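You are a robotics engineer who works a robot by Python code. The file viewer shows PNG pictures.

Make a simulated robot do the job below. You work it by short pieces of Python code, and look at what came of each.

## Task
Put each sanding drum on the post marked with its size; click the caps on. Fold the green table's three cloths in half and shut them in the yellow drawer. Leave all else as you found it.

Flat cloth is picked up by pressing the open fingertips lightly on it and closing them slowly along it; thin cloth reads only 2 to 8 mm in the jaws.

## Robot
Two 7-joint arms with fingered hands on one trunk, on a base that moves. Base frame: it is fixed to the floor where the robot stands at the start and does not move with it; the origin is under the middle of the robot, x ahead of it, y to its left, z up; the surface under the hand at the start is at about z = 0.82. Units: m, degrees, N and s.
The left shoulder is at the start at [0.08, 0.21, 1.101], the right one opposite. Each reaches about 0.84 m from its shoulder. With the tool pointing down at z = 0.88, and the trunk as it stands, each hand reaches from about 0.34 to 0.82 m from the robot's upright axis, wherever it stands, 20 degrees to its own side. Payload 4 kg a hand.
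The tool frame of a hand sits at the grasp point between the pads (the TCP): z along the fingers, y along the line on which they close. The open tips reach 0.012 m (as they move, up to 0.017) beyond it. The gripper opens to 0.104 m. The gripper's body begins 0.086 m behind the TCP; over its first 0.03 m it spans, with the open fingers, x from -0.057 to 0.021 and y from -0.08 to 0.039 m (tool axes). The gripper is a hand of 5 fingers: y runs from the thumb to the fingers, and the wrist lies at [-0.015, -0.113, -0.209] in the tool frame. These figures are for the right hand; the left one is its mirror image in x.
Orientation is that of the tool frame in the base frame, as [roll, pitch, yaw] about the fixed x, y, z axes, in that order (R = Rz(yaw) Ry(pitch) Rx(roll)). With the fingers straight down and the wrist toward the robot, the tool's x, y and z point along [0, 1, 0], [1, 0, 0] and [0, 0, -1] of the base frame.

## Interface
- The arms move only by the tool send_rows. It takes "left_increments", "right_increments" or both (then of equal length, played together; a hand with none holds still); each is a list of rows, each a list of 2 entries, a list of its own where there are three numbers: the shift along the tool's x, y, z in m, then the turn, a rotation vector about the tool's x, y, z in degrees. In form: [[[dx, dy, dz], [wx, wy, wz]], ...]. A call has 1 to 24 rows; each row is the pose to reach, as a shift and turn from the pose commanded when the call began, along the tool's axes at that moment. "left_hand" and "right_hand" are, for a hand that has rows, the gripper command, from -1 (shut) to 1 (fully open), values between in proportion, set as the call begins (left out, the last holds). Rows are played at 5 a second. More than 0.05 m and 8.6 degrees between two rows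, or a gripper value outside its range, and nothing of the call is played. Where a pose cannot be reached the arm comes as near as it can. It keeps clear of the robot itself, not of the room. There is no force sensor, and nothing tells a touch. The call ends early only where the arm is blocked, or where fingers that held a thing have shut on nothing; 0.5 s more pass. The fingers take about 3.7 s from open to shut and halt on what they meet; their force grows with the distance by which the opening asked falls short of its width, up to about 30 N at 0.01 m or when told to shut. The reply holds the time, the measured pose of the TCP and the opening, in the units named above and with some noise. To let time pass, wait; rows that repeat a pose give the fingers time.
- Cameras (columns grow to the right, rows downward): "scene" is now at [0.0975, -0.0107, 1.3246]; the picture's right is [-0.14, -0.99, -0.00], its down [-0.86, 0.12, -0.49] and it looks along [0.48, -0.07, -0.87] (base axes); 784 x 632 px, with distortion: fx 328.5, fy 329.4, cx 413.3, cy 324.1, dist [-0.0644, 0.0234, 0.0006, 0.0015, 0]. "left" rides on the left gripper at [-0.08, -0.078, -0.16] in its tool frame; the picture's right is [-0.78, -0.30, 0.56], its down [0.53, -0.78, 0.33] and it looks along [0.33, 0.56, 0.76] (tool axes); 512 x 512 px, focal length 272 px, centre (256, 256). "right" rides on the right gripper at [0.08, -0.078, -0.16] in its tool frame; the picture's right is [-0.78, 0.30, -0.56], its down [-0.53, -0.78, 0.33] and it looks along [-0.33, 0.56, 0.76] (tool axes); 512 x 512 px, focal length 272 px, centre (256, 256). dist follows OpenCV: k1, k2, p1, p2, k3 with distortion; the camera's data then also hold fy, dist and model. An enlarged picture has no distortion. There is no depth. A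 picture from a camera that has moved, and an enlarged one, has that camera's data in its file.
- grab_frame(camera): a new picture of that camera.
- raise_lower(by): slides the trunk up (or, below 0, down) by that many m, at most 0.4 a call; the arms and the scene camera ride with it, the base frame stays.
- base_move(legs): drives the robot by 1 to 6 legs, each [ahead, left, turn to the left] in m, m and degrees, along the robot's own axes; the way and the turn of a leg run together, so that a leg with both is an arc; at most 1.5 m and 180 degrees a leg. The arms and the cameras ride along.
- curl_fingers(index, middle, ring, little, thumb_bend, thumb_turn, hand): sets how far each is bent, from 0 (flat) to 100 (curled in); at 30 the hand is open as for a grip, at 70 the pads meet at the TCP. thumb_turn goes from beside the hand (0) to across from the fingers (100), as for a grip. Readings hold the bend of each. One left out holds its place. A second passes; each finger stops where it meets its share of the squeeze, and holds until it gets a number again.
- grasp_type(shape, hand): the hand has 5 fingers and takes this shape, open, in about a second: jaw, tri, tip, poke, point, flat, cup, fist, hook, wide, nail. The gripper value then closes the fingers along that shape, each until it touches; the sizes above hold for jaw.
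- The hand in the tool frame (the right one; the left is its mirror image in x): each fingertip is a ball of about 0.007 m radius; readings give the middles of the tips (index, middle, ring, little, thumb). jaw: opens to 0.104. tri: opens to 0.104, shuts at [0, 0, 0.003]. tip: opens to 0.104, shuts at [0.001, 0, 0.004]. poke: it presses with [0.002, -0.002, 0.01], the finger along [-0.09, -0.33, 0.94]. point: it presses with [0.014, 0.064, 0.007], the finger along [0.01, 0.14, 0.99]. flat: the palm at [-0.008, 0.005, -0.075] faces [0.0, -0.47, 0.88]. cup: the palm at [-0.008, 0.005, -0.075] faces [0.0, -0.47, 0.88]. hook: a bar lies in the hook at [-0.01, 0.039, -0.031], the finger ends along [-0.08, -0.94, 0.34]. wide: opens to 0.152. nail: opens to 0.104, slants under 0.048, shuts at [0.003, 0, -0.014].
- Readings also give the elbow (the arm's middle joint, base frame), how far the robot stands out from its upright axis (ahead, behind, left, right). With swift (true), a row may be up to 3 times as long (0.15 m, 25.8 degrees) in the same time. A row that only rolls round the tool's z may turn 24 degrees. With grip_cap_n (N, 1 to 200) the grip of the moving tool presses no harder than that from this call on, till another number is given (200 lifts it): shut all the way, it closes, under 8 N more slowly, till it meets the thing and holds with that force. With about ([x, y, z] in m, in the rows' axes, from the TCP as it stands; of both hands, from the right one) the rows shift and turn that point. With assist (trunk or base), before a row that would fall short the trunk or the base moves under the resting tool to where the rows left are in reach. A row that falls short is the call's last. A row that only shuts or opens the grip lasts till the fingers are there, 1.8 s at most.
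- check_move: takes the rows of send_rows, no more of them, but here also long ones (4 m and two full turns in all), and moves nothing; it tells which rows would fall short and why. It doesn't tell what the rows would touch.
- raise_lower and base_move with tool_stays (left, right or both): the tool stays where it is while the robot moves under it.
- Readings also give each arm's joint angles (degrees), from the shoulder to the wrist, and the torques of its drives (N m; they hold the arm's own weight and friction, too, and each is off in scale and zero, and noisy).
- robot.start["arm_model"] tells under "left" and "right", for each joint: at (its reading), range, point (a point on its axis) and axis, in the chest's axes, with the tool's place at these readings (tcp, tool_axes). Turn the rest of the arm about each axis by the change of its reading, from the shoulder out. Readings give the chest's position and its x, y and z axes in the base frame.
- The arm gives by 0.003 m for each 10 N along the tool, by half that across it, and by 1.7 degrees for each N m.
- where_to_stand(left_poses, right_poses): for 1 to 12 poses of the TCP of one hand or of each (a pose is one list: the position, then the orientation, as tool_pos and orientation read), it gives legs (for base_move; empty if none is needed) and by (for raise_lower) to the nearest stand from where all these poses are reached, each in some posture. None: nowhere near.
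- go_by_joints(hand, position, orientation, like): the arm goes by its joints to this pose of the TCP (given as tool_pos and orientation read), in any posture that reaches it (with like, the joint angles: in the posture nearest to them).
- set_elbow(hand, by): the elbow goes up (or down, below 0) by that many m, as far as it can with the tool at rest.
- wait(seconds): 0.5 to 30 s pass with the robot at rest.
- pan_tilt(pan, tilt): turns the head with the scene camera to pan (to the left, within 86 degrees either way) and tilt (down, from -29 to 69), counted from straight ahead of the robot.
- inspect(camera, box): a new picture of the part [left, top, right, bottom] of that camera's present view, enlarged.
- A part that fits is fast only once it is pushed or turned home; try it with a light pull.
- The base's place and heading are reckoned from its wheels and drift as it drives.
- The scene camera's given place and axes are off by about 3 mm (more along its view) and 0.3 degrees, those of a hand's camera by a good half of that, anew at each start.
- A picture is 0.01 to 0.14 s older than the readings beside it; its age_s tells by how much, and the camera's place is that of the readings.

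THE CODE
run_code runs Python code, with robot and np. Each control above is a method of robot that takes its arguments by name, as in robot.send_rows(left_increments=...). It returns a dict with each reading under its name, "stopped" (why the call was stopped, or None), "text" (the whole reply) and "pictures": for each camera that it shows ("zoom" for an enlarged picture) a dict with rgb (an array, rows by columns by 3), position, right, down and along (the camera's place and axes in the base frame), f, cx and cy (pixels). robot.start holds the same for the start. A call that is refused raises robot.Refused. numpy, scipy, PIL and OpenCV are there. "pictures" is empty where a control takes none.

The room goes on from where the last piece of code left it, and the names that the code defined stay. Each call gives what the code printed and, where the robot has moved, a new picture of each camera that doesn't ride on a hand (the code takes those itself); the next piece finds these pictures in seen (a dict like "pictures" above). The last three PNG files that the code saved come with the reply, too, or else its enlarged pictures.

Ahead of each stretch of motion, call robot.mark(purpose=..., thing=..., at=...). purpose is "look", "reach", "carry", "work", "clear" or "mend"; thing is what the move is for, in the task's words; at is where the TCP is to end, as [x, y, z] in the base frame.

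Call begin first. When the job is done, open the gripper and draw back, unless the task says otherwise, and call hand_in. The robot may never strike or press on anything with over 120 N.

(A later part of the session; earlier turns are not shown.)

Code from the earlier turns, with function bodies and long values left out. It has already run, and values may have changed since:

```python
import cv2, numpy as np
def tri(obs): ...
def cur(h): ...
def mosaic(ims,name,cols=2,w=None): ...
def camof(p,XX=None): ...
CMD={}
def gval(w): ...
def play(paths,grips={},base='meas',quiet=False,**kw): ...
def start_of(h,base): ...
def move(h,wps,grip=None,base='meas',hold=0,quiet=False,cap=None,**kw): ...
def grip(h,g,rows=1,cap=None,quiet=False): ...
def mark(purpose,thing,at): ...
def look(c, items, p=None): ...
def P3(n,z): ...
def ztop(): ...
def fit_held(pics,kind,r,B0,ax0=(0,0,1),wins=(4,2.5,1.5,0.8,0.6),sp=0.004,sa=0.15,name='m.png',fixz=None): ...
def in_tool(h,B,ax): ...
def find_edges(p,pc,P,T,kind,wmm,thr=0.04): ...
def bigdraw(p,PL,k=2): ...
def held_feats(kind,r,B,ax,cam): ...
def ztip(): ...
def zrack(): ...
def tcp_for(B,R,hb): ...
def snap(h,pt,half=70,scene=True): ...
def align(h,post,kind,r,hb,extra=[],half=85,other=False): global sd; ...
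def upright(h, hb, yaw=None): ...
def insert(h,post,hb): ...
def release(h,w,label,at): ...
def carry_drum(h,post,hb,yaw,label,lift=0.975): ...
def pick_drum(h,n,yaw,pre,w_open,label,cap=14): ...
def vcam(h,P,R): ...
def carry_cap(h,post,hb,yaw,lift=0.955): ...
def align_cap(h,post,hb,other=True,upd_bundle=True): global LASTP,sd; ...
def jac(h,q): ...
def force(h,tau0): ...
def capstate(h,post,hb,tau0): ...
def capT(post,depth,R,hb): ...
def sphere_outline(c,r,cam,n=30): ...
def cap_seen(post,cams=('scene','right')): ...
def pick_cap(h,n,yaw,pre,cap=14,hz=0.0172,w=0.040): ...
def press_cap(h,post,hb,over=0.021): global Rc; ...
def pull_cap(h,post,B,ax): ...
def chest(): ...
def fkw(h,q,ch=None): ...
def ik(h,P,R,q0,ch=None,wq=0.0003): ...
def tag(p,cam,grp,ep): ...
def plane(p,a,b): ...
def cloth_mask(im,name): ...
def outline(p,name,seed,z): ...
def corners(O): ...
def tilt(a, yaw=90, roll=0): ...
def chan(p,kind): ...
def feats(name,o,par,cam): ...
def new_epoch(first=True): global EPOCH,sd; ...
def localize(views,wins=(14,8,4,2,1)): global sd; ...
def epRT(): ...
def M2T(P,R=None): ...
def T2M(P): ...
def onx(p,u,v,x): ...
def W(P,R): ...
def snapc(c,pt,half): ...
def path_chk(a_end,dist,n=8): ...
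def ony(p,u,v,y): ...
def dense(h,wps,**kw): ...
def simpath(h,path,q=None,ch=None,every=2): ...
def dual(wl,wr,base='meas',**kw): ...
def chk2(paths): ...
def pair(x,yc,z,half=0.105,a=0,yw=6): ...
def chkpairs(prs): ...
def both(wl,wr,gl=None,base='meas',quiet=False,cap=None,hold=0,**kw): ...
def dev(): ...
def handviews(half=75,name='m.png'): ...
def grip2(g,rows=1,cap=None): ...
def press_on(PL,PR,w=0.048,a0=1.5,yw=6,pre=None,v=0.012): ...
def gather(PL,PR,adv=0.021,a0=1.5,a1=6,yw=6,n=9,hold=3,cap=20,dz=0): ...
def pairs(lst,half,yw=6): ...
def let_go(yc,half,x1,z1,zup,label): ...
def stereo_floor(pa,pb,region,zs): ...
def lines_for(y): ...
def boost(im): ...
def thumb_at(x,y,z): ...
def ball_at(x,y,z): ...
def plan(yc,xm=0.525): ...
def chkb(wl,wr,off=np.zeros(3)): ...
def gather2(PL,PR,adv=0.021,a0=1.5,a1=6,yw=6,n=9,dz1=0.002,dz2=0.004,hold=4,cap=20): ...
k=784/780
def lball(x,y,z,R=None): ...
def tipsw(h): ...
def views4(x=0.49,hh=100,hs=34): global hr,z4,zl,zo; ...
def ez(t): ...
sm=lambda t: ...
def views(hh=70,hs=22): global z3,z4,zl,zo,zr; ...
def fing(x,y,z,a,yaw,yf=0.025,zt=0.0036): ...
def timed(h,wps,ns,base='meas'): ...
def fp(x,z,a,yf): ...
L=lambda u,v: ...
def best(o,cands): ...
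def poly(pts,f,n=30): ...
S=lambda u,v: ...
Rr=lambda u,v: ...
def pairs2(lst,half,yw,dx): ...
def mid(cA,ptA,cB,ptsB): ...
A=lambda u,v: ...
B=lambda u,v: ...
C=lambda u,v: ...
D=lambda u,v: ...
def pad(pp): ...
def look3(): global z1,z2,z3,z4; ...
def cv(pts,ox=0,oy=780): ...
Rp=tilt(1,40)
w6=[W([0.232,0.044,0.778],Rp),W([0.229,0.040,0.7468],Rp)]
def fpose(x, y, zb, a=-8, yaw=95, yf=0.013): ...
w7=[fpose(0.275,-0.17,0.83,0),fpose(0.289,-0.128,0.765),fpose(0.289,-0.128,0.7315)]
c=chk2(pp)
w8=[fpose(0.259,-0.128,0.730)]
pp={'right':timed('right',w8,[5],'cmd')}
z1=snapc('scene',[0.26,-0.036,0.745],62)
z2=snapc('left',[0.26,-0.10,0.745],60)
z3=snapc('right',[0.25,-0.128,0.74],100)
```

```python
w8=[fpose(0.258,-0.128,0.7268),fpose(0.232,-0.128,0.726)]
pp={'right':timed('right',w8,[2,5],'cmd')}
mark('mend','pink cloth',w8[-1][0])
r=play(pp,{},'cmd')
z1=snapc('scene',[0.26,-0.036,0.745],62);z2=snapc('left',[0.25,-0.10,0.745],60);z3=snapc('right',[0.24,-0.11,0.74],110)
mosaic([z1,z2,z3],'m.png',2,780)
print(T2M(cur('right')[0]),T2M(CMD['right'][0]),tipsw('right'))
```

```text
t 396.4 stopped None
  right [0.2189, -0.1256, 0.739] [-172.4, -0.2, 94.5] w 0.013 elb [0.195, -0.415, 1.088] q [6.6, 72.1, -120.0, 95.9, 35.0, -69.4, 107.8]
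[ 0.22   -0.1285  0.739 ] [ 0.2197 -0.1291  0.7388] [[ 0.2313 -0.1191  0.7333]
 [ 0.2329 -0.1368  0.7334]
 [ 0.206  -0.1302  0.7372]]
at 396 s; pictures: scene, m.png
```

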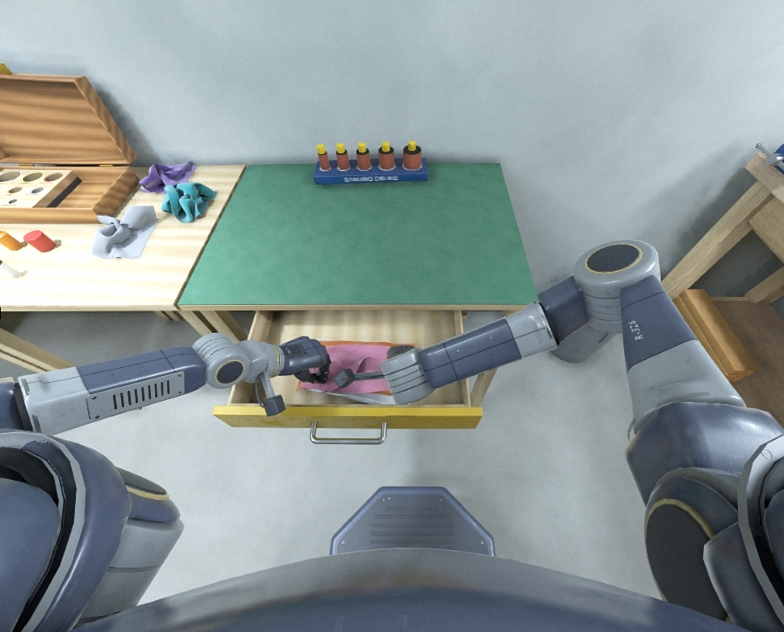

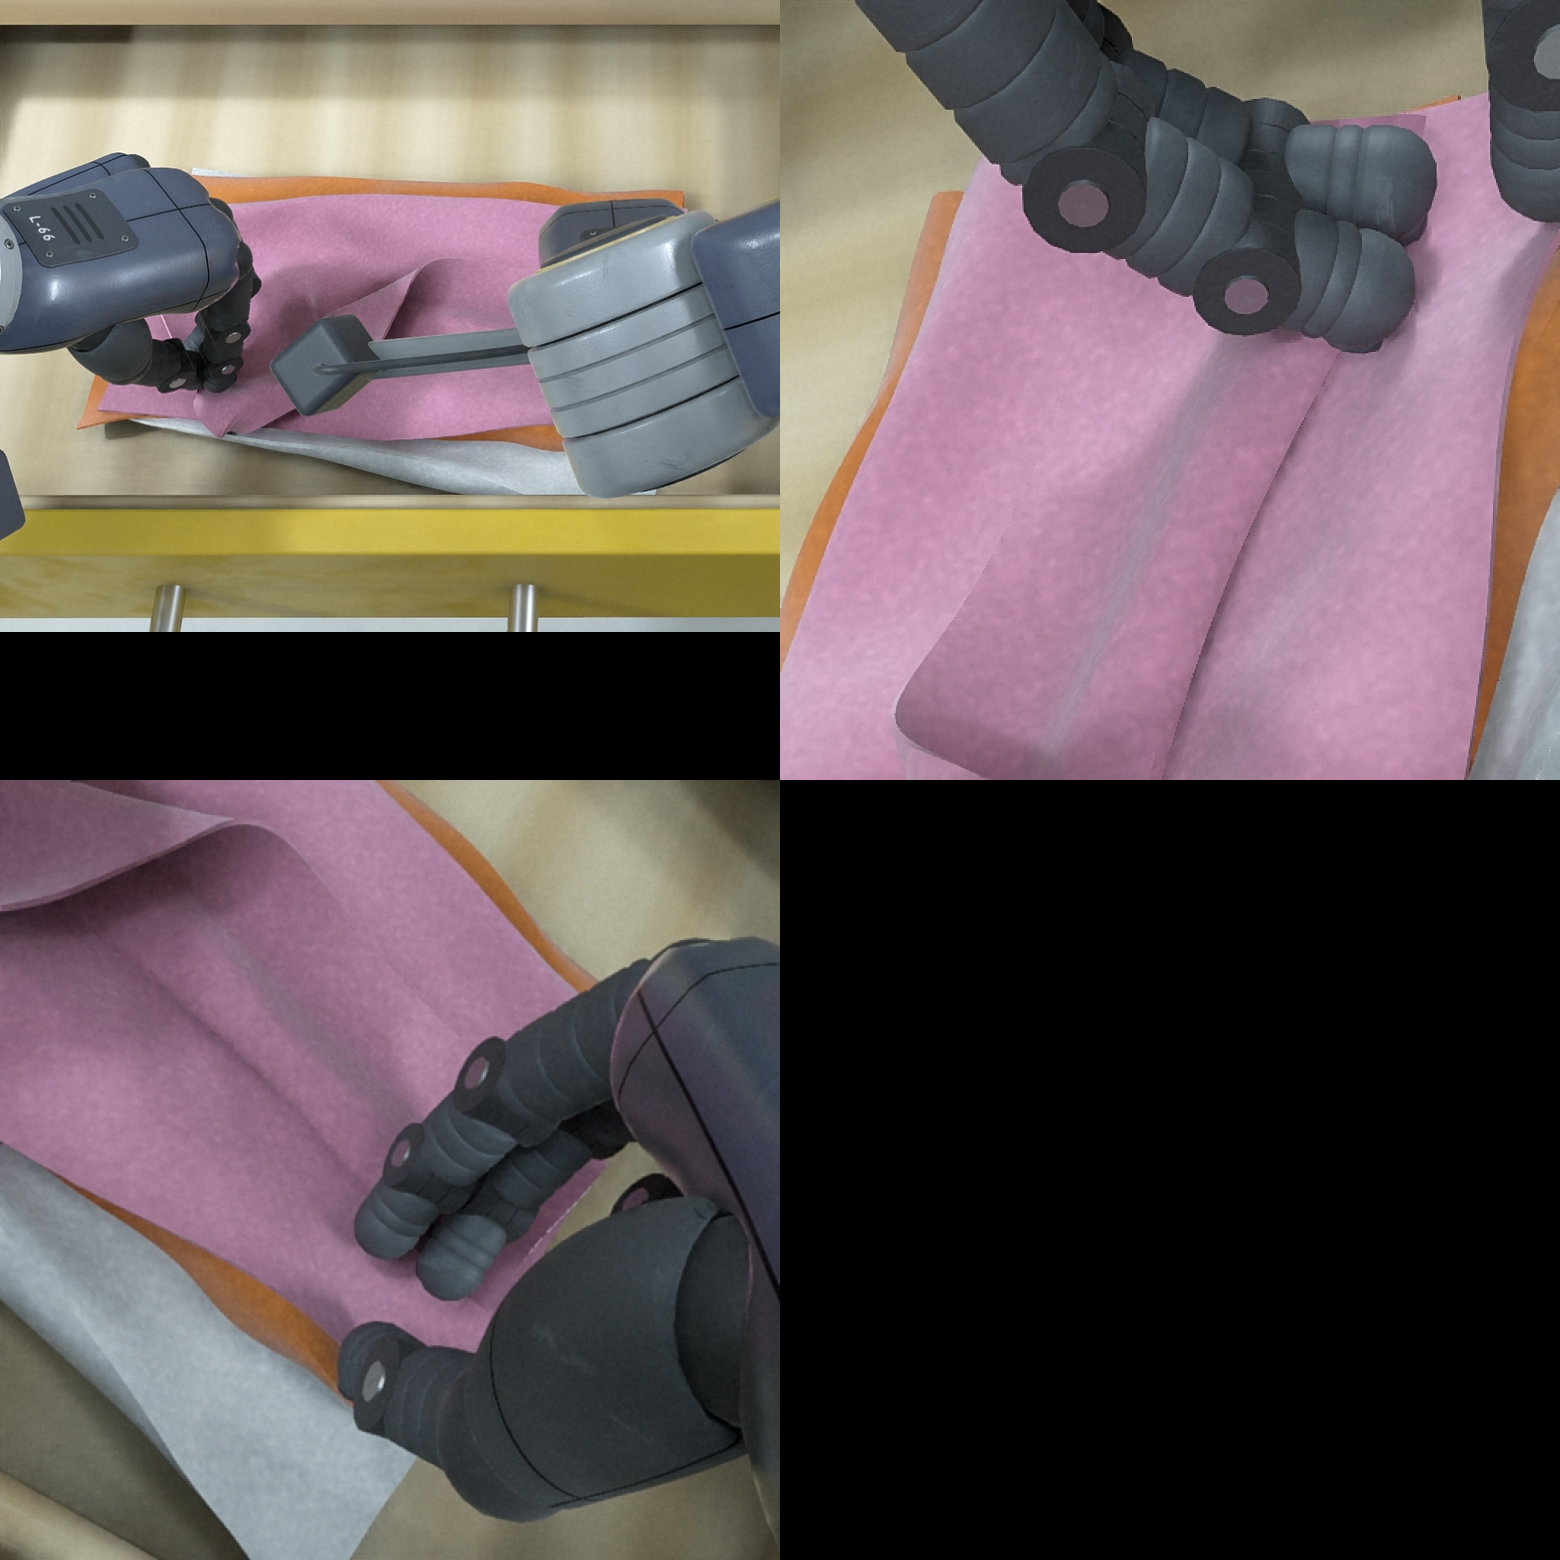

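```python
w9=[W([0.229,0.041,0.7385],Rp),W([0.232,0.060,0.7375],tilt(1,31)),W([0.239,0.077,0.7365],tilt(1,22))]
pp={'left':timed('left',w9,[2,4,4],'cmd')}
c=chk2(pp);print(c)
if c==['every row is in reach']:
    mark('mend','pink cloth',w9[-1][0])
    r=play(pp,{},'cmd')
    z1=snapc('scene',[0.26,-0.0,0.745],55);z2=snapc('left',None,None);z3=snapc('right',None,None);z4=snapc('left',[0.24,0.03,0.74],110)
    mosaic([z1,z2,z3,z4],'m.png',2,780)
    print(T2M(cur('left')[0]),T2M(CMD['left'][0]),tipsw('left'))
```

```text
['every row is in reach']
t 398.8 stopped None
  left [0.2393, 0.0807, 0.7362] [178.5, -0.2, 21.8] w 0.0 elb [-0.02, 0.337, 1.082] q [73.6, 70.9, -120.8, 90.3, 109.2, -37.2, -68.5]
[0.2393 0.078  0.7362] [0.239  0.077  0.7365] [[0.2344 0.074  0.7324]
 [0.2492 0.0815 0.7321]
 [0.2392 0.0812 0.733 ]]
at 402 s; pictures: scene, m.png
```

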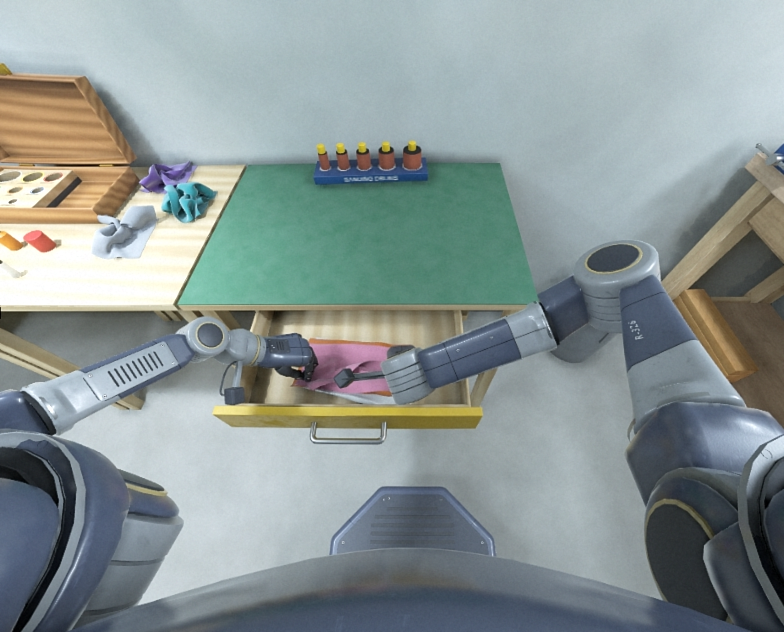

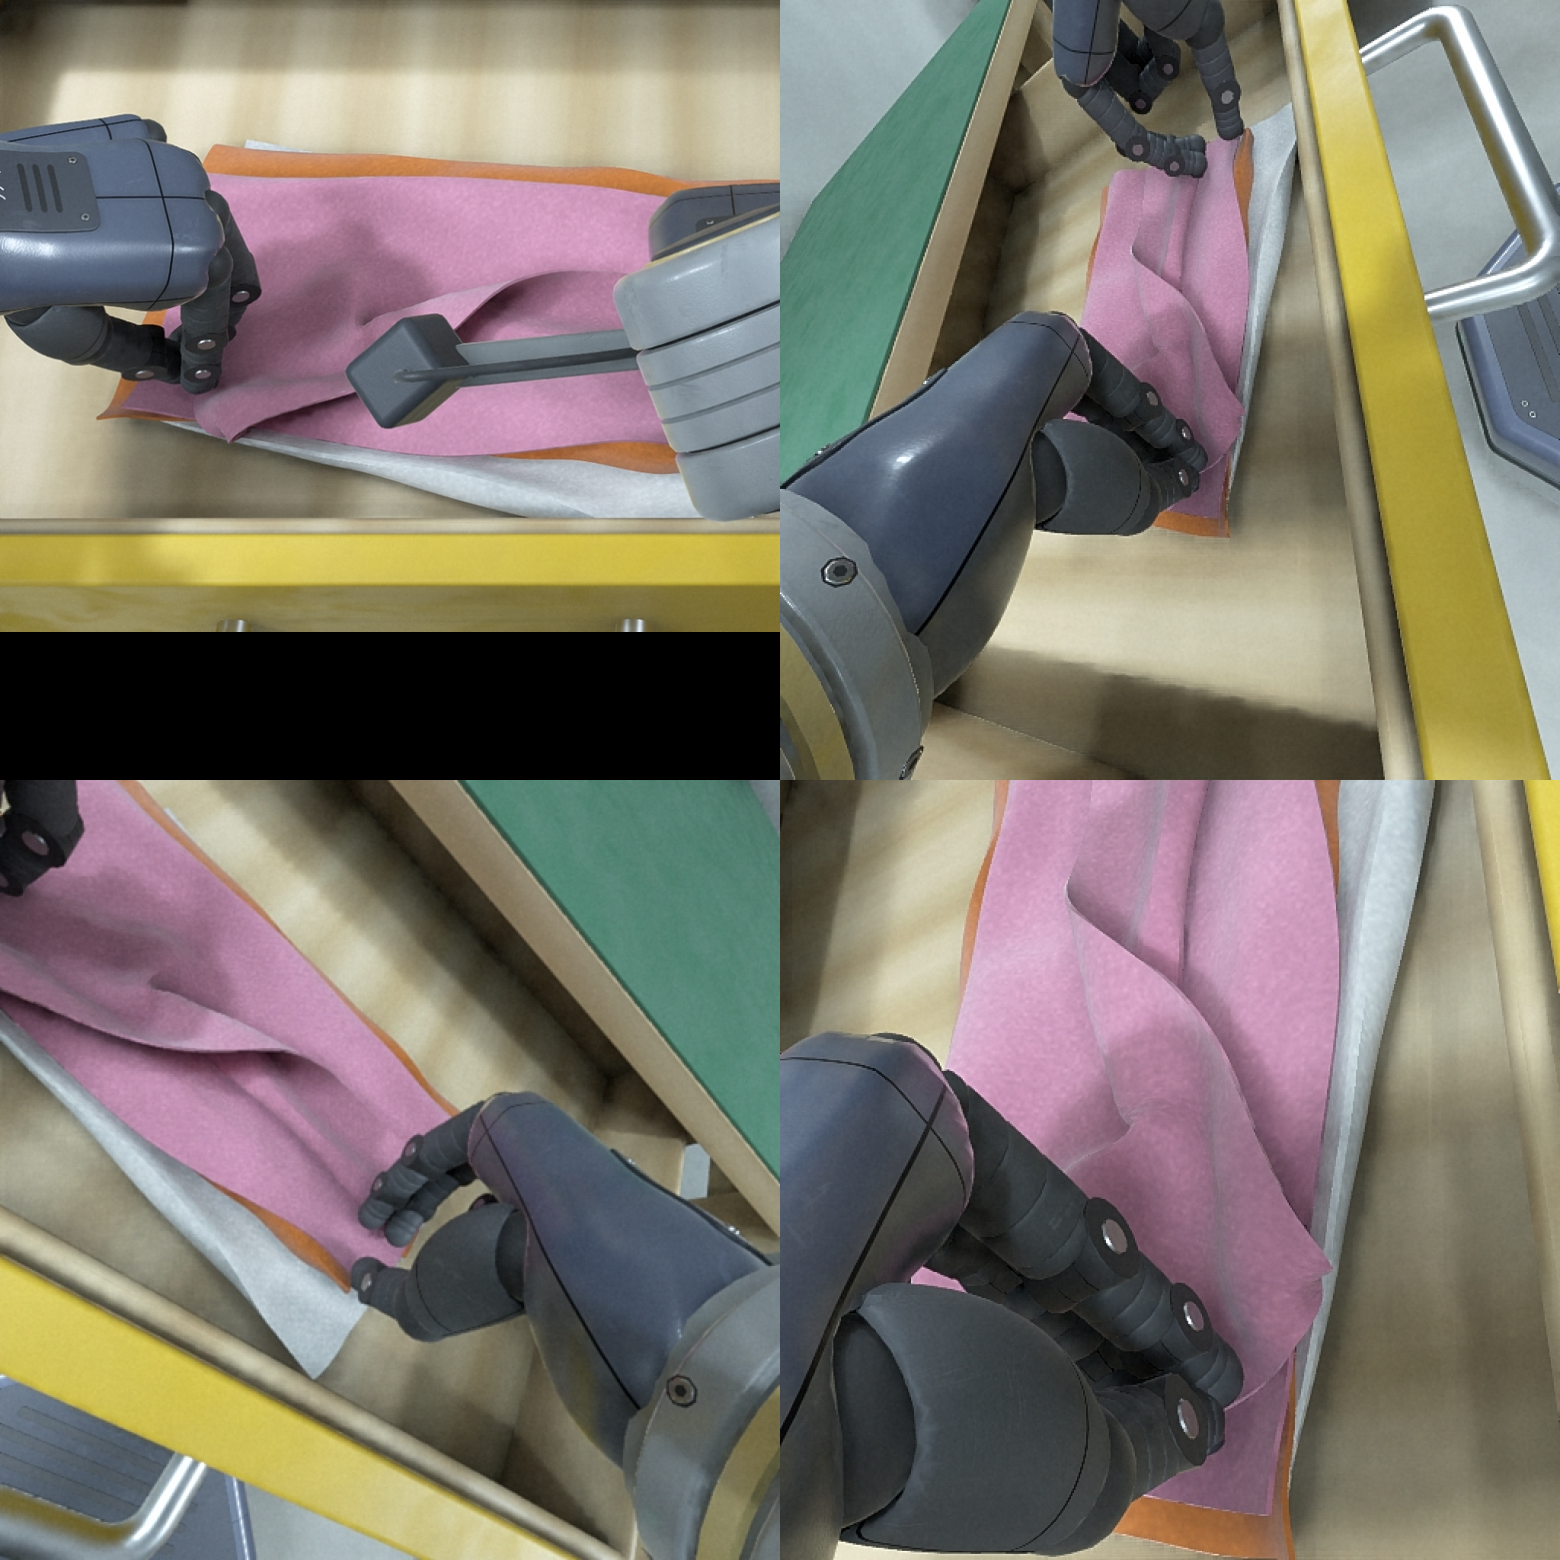

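```python
z1=snapc('scene',[0.23,0.04,0.74],28);z2=snapc('scene',[0.26,-0.06,0.74],28);z3=snapc('right',[0.25,-0.05,0.74],80);z4=snapc('left',[0.25,-0.07,0.74],55)
mosaic([z1,z2,z3,z4],'m.png',2,780)
```

```text
at 406 s; pictures: m.png
```

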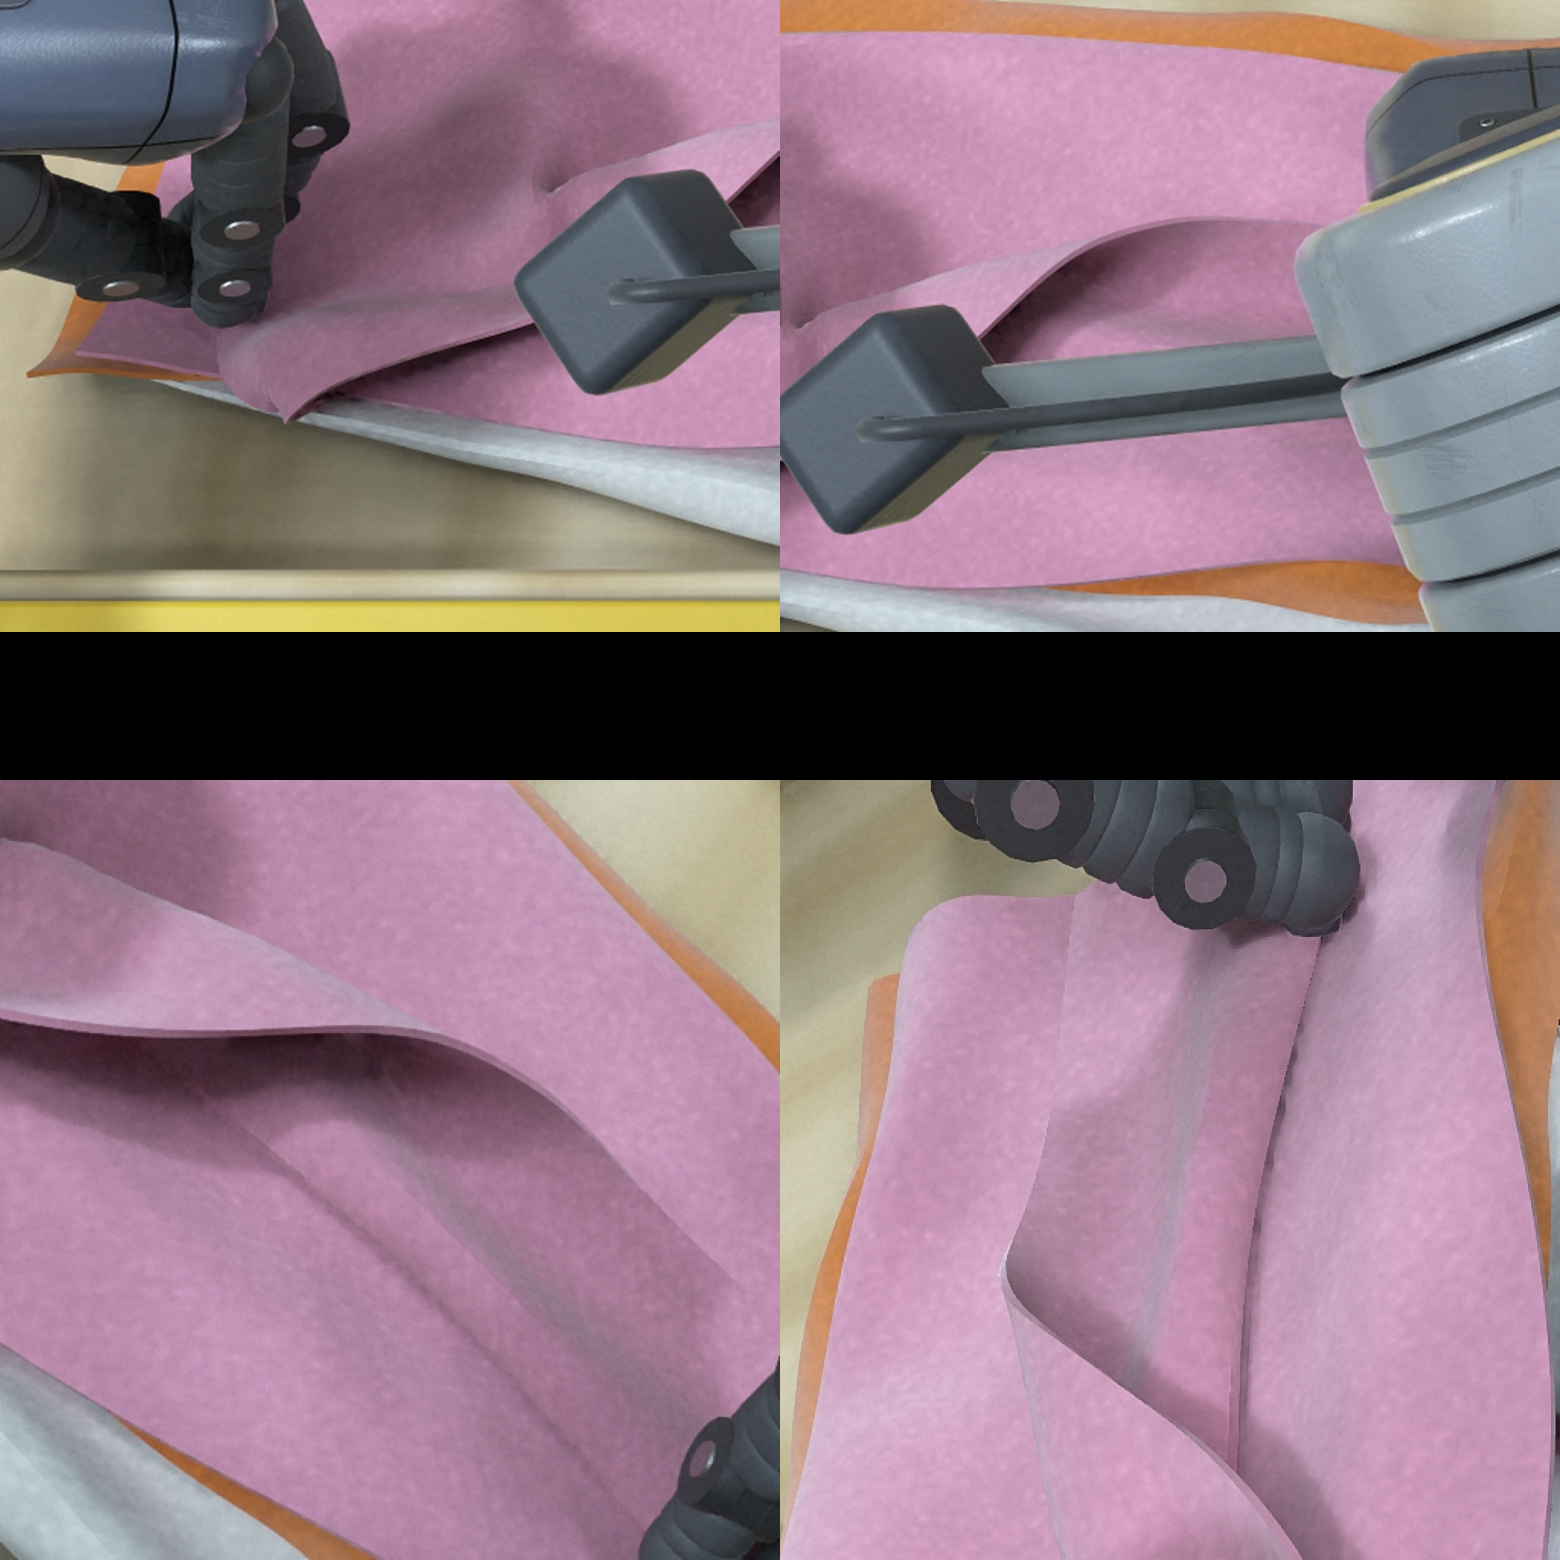

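```python
wl=[W([0.239,0.076,0.765],tilt(1,24)),W([0.228,0.045,0.80],tilt(3,62))]
wr=[W([0.224,-0.130,0.768],tilt(-6,97)),W([0.25,-0.15,0.815],tilt(0,115))]
pp={'left':timed('left',wl,[3,7],'cmd'),'right':timed('right',wr,[3,7],'cmd')}
c=chk2(pp);print(c)
if c==['every row is in reach']:
    mark('mend','pink cloth',wl[-1][0])
    r=play(pp,{'left':gval(0.036),'right':gval(0.036)},'cmd')
    z1=snapc('scene',[0.25,-0.03,0.745],55);z2=snapc('left',[0.24,-0.02,0.74],150);z3=snapc('right',[0.24,-0.03,0.74],130);z4=snapc('right',[0.225,0.03,0.74],55)
    mosaic([z1,z2,z3,z4],'m.png',2,780)
```

```text
['every row is in reach']
t 411.8 stopped None
  left [0.2277, 0.0486, 0.8] [176.8, 0.1, 61.7] w 0.038 elb [-0.081, 0.335, 1.056] q [85.8, 65.5, -120.3, 117.9, 38.4, -39.4, 23.3]
  right [0.2483, -0.1473, 0.8153] [179.8, 0.1, 114.4] w 0.0369 elb [0.19, -0.475, 1.158] q [18.2, 85.6, -120.7, 108.4, 31.8, -57.1, 92.7]
at 412 s; pictures: scene, m.png
```

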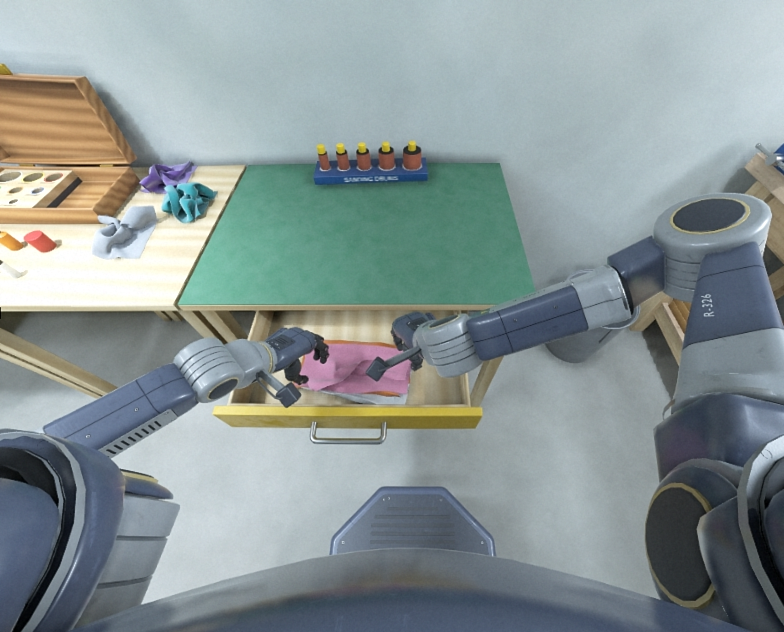

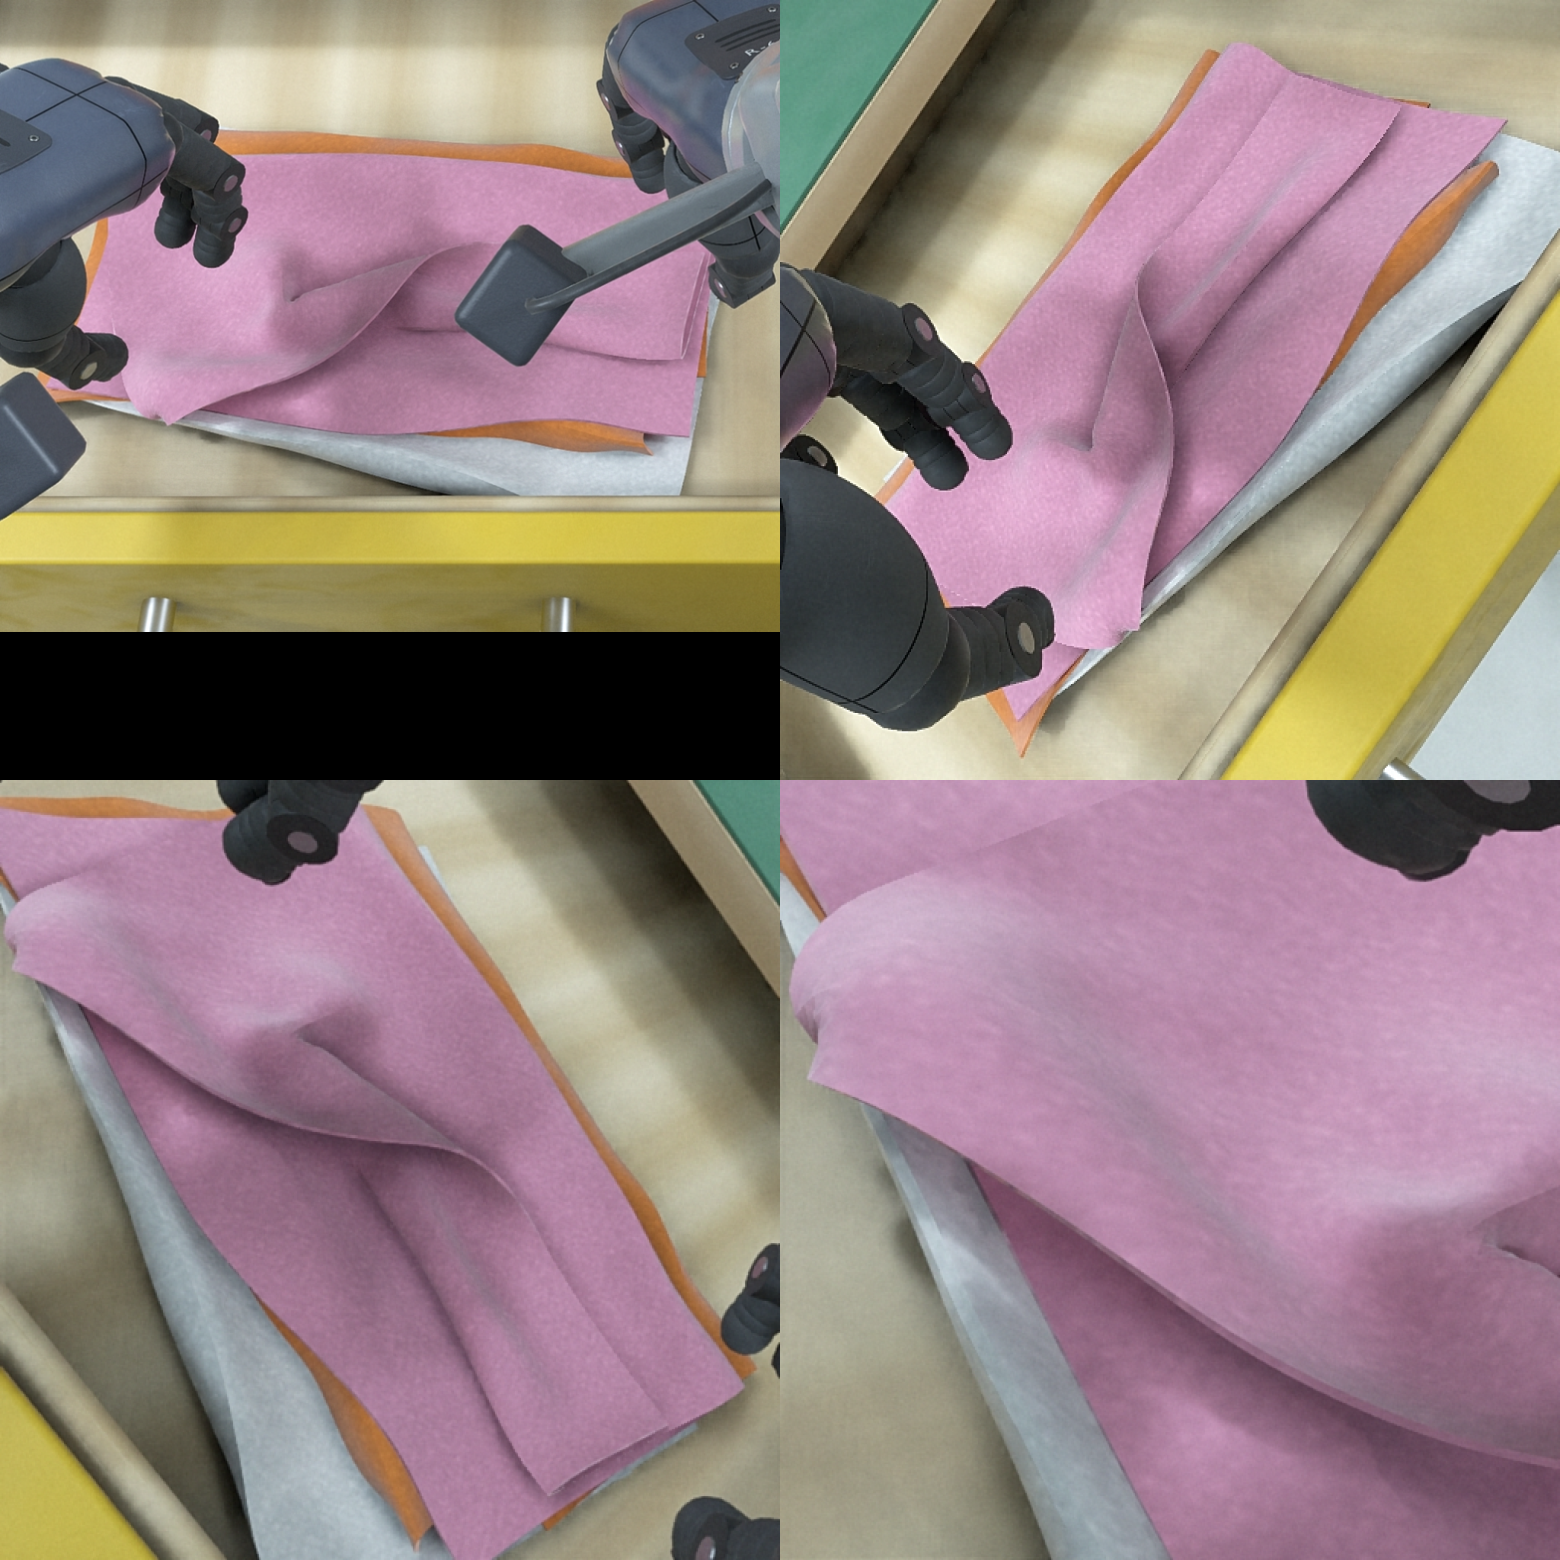

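```python
c1,c2,c3,c4=[camof(z) for z in (z1,z2,z3,z4)]
eL=cv([(1140,629),(1146,580),(1158,530),(1169,480),(1172,430),(1163,380),(1143,325),(1137,290),(1147,258),(1190,200),(1240,135),(1288,80)],780,0)
eR=cv([(14,969),(80,1008),(150,1055),(220,1100),(290,1128),(360,1138),(440,1147),(480,1165),(515,1197),(560,1275),(610,1355),(666,1427)])
print('tip',tri([A(168,424),B(1140,629),C(14,969)]),'dimple',tri([A(293,299),B(1092,447),C(300,1034)]))
for p in [(200,409),(240,394),(280,381),(320,361),(355,333),(385,300),(412,270),(440,251),(470,244)]:
    a=mid(c1,(p[0]*k,p[1]*k),c2,eL);b=mid(c1,(p[0]*k,p[1]*k),c3,eR);print(p,a[0].round(4),b[0].round(4))
print('R corner',tri([B(1288,80),C(666,1427)]),'R crease',tri([B(1401,101),C(549,1495),A(682,358)]),'R fold',tri([B(1240,42),C(745,1385)]),'BR',tri([B(1507,121),A(688,436)]),'BL',tri([B(1018,721),A(47,387)]))
bL=cv([(1146,585),(1200,530),(1260,470),(1310,405),(1345,335),(1385,255)],780,0);bR=cv([(80,1010),(110,1070),(150,1150),(190,1215),(250,1290),(320,1370)])
for p in [(230,411),(280,419),(340,429),(400,433)]:
    a=mid(c1,(p[0]*k,p[1]*k),c2,bL);b=mid(c1,(p[0]*k,p[1]*k),c3,bR);print('bottom edge',p,a[0].round(4),b[0].round(4))
```

```text
tip (array([0.2027, 0.0514, 0.7368]), [0.0006523111255446763, 0.0009900901246966496, 0.0004684050495613862]) dimple (array([0.253 , 0.0116, 0.7392]), [0.001158673080773751, 0.0011232736149462891, 0.0007607331072539005])
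(200, 409) [0.1998 0.0341 0.7594] [-0.0016 -0.1114  1.247 ]
(240, 394) [0.2048 0.0197 0.7614] [ 0.005  -0.1113  1.2347]
(280, 381) [0.2147 0.0085 0.7503] [0.2045 0.0025 0.7741]
(320, 361) [ 0.2241 -0.0048  0.7476] [0.237  0.0019 0.7185]
(355, 333) [ 0.2352 -0.017   0.7485] [ 0.2446 -0.0127  0.7282]
(385, 300) [ 0.2477 -0.0276  0.7515] [ 0.2552 -0.0245  0.7356]
(412, 270) [ 0.2429 -0.0433  0.7865] [ 0.2638 -0.0355  0.7444]
(440, 251) [ 0.2723 -0.0459  0.743 ] [ 0.2757 -0.0447  0.7382]
(470, 244) [ 0.2848 -0.0547  0.7267] [ 0.2787 -0.0563  0.7381]
R corner (array([ 0.2789, -0.1499,  0.7285]), [6.1719603460341535e-06, 6.171960346130825e-06]) R crease (array([ 0.2302, -0.1413,  0.7369]), [0.0004369066958634018, 0.0008004732392712426, 0.0005556096857459295]) R fold (array([ 0.3041, -0.156 ,  0.7399]), [0.002852527213216989, 0.0028525272132170114]) BR (array([ 0.2004, -0.1444,  0.7306]), [0.0007439951373912167, 0.00074399513739104]) BL (array([0.2184, 0.1008, 0.7354]), [0.00033294777648075106, 0.0003329477764808471])
bottom edge (230, 411) [0.2267 0.0418 0.6923] [0.2084 0.0293 0.7366]
bottom edge (280, 419) [0.2264 0.023  0.6847] [0.2047 0.0096 0.7378]
bottom edge (340, 429) [ 0.2245 -0.0007  0.6788] [ 0.2017 -0.013   0.7356]
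bottom edge (400, 433) [ 0.1897 -0.0406  0.7619] [ 0.2017 -0.0351  0.732 ]
at 412 s; pictures: none, as the robot has not moved
```

```python
for p in eL[1:10]:
    b=mid(c2,p,c3,eR);print(p.round(),b[0].round(4),round(b[1],5))
print(tipsw('left'))
```

```text
[240. 381.] [0.2054 0.0368 0.7452] 2e-05
[248. 348.] [0.2083 0.0221 0.7517] 1e-05
[255. 315.] [0.2176 0.0073 0.7452] 1e-05
[257. 282.] [ 0.2291 -0.0075  0.7405] 4e-05
[251. 249.] [ 0.2406 -0.0204  0.7438] 5e-05
[238. 213.] [ 0.3342 -0.0613  0.6352] 7e-05
[234. 190.] [ 0.2931 -0.0546  0.7135] 1e-05
[241. 169.] [ 0.2572 -0.0497  0.7678] 4e-05
[269. 131.] [ 0.2716 -0.0831  0.7469] 4e-05
[[0.2467 0.0259 0.7972]
 [0.2545 0.0404 0.7974]
 [0.2048 0.0584 0.7949]]
at 412 s; pictures: none, as the robot has not moved
```

```python
Rq=tilt(0,68)
w10=[W([0.2195,0.027,0.768],Rq),W([0.2185,0.0265,0.7385],Rq)]
pp={'left':timed('left',w10,[3,4],'cmd')}
c=chk2(pp);print(c)
if c==['every row is in reach']:
    mark('mend','pink cloth',w10[-1][0])
    r=play(pp,{},'cmd')
    z1=snapc('scene',[0.215,0.03,0.745],30);z2=snapc('left',None,None);z3=snapc('right',[0.215,0.03,0.75],70);z4=snapc('left',[0.21,0.03,0.738],80)
    mosaic([z1,z2,z3,z4],'m.png',2,780)
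    print(T2M(cur('left')[0]),T2M(CMD['left'][0]),tipsw('left'))
```

```text
['every row is in reach']
t 413.6 stopped None
  left [0.2182, 0.029, 0.7382] [179.7, 0.3, 67.6] w 0.038 elb [-0.089, 0.301, 0.995] q [87.2, 52.0, -126.9, 111.9, 21.7, -43.9, 30.8]
[0.2184 0.0261 0.7382] [0.2185 0.0265 0.7385] [[0.2391 0.0083 0.7341]
 [0.2454 0.0236 0.7343]
 [0.194  0.0364 0.7345]]
at 414 s; pictures: scene, m.png
```

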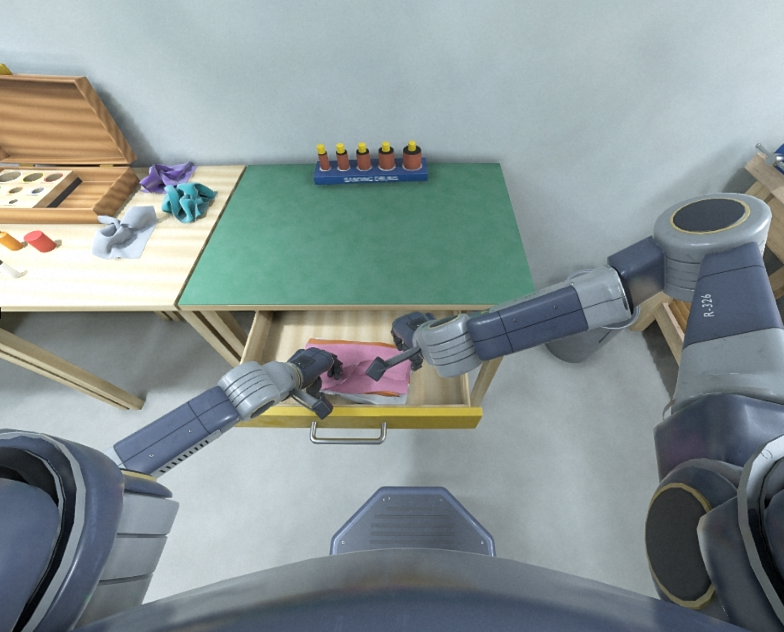

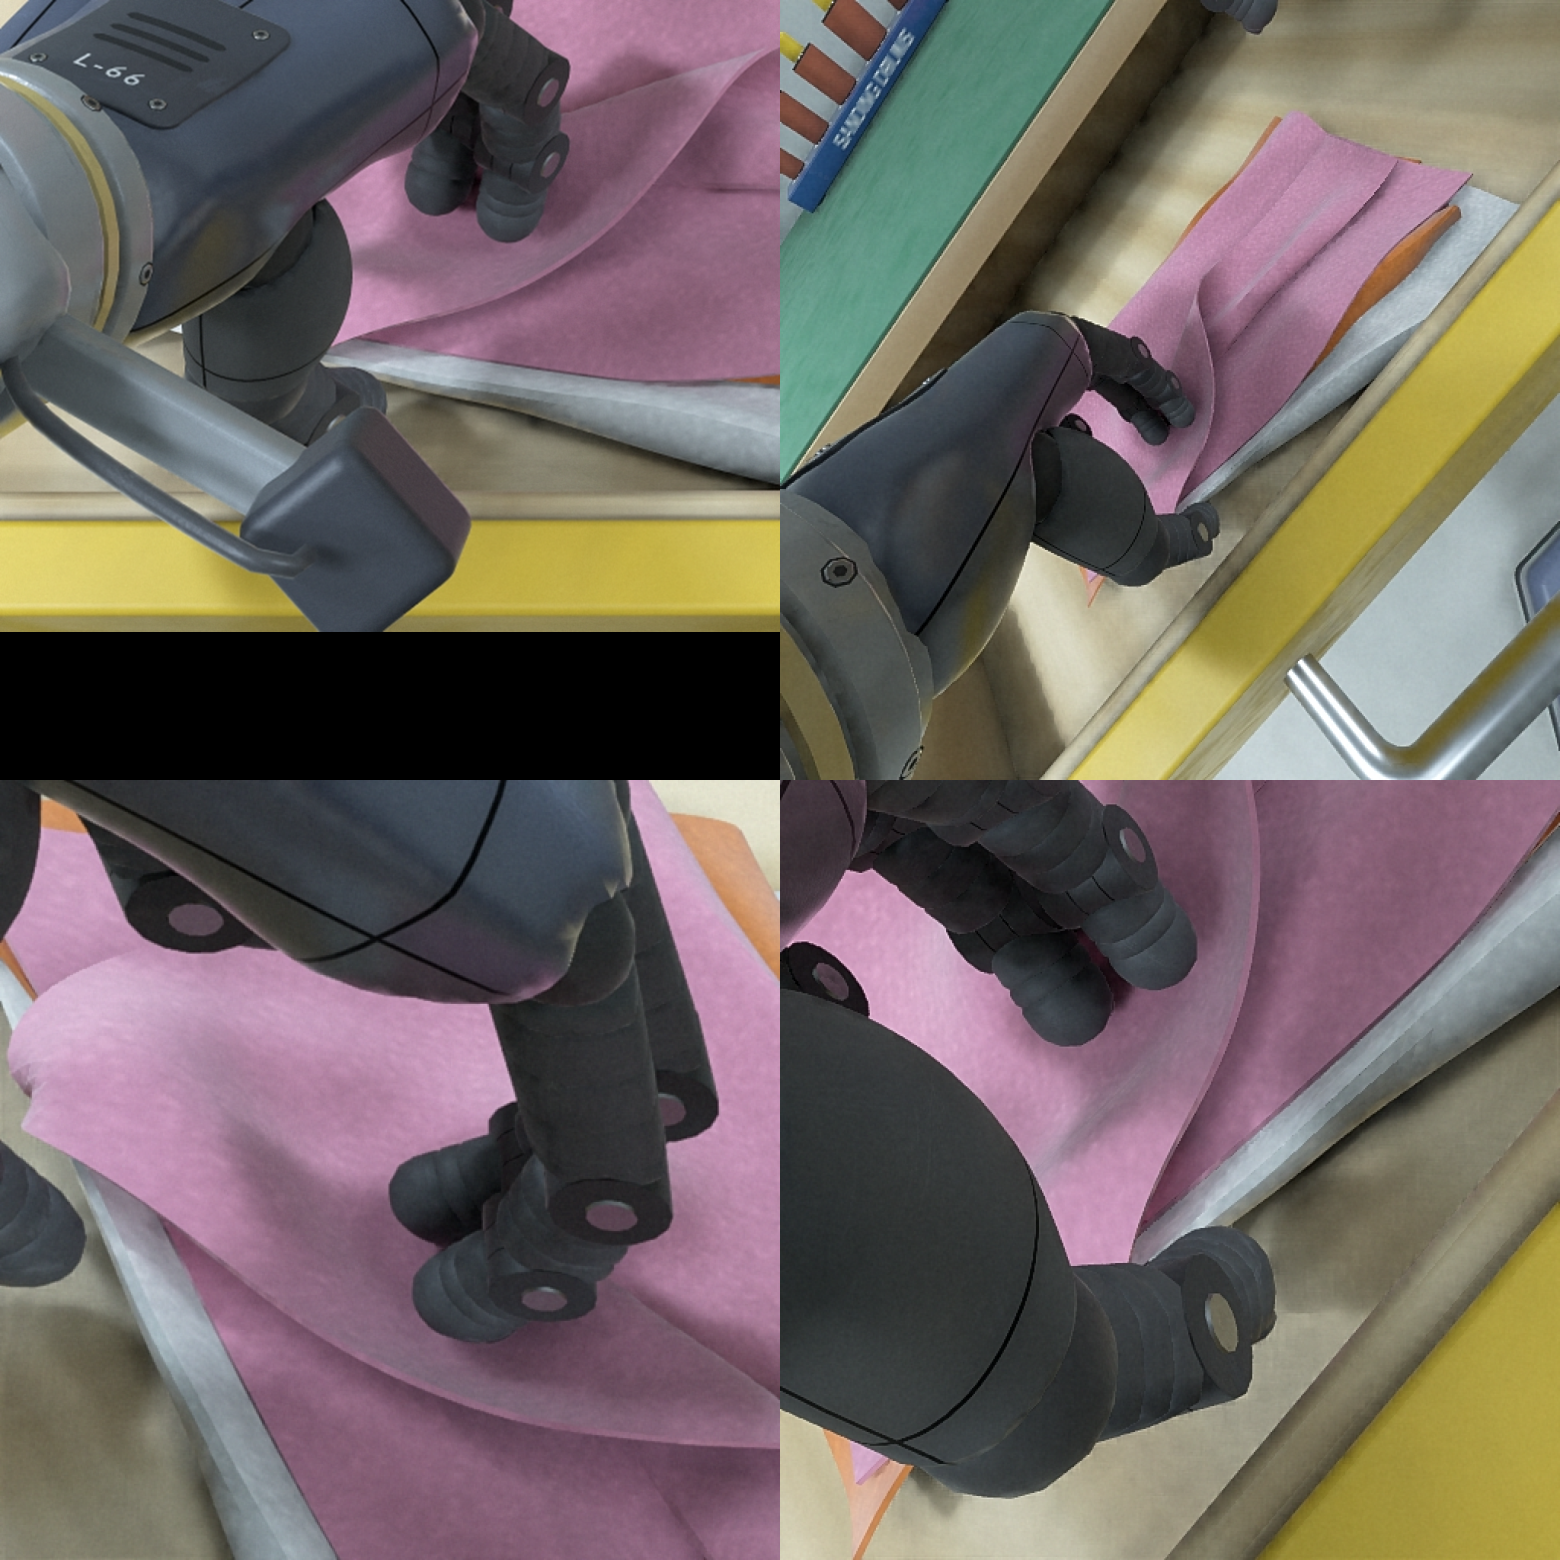

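```python
yt=Rq[:,1];P0=np.array([0.2185,0.0265,0.7385])
w11=[W(P0-0.0125*yt+[0,0,-0.0005],Rq)]
pp={'left':timed('left',w11,[4],'cmd')}
mark('mend','pink cloth',w11[-1][0])
r=play(pp,{'left':gval(0.015)},'cmd',grip_cap_n=16)
z1=snapc('scene',[0.215,0.03,0.745],30);z3=snapc('right',[0.205,0.03,0.745],70);z4=snapc('left',[0.205,0.03,0.738],80)
mosaic([z1,z3,z4],'m.png',2,780)
print(T2M(cur('left')[0]),T2M(CMD['left'][0]),tipsw('left'))
```

```text
t 414.9 stopped None
  left [0.2072, 0.0338, 0.7384] [179.6, 0.3, 67.6] w 0.0148 elb [-0.101, 0.305, 1.0] q [90.1, 53.0, -129.3, 113.4, 20.9, -42.8, 30.9]
[0.2074 0.0309 0.7384] [0.2069 0.0312 0.738 ] [[0.2119 0.0199 0.7374]
 [0.2185 0.0366 0.7371]
 [0.2039 0.0322 0.7387]]
at 415 s; pictures: scene, m.png
```

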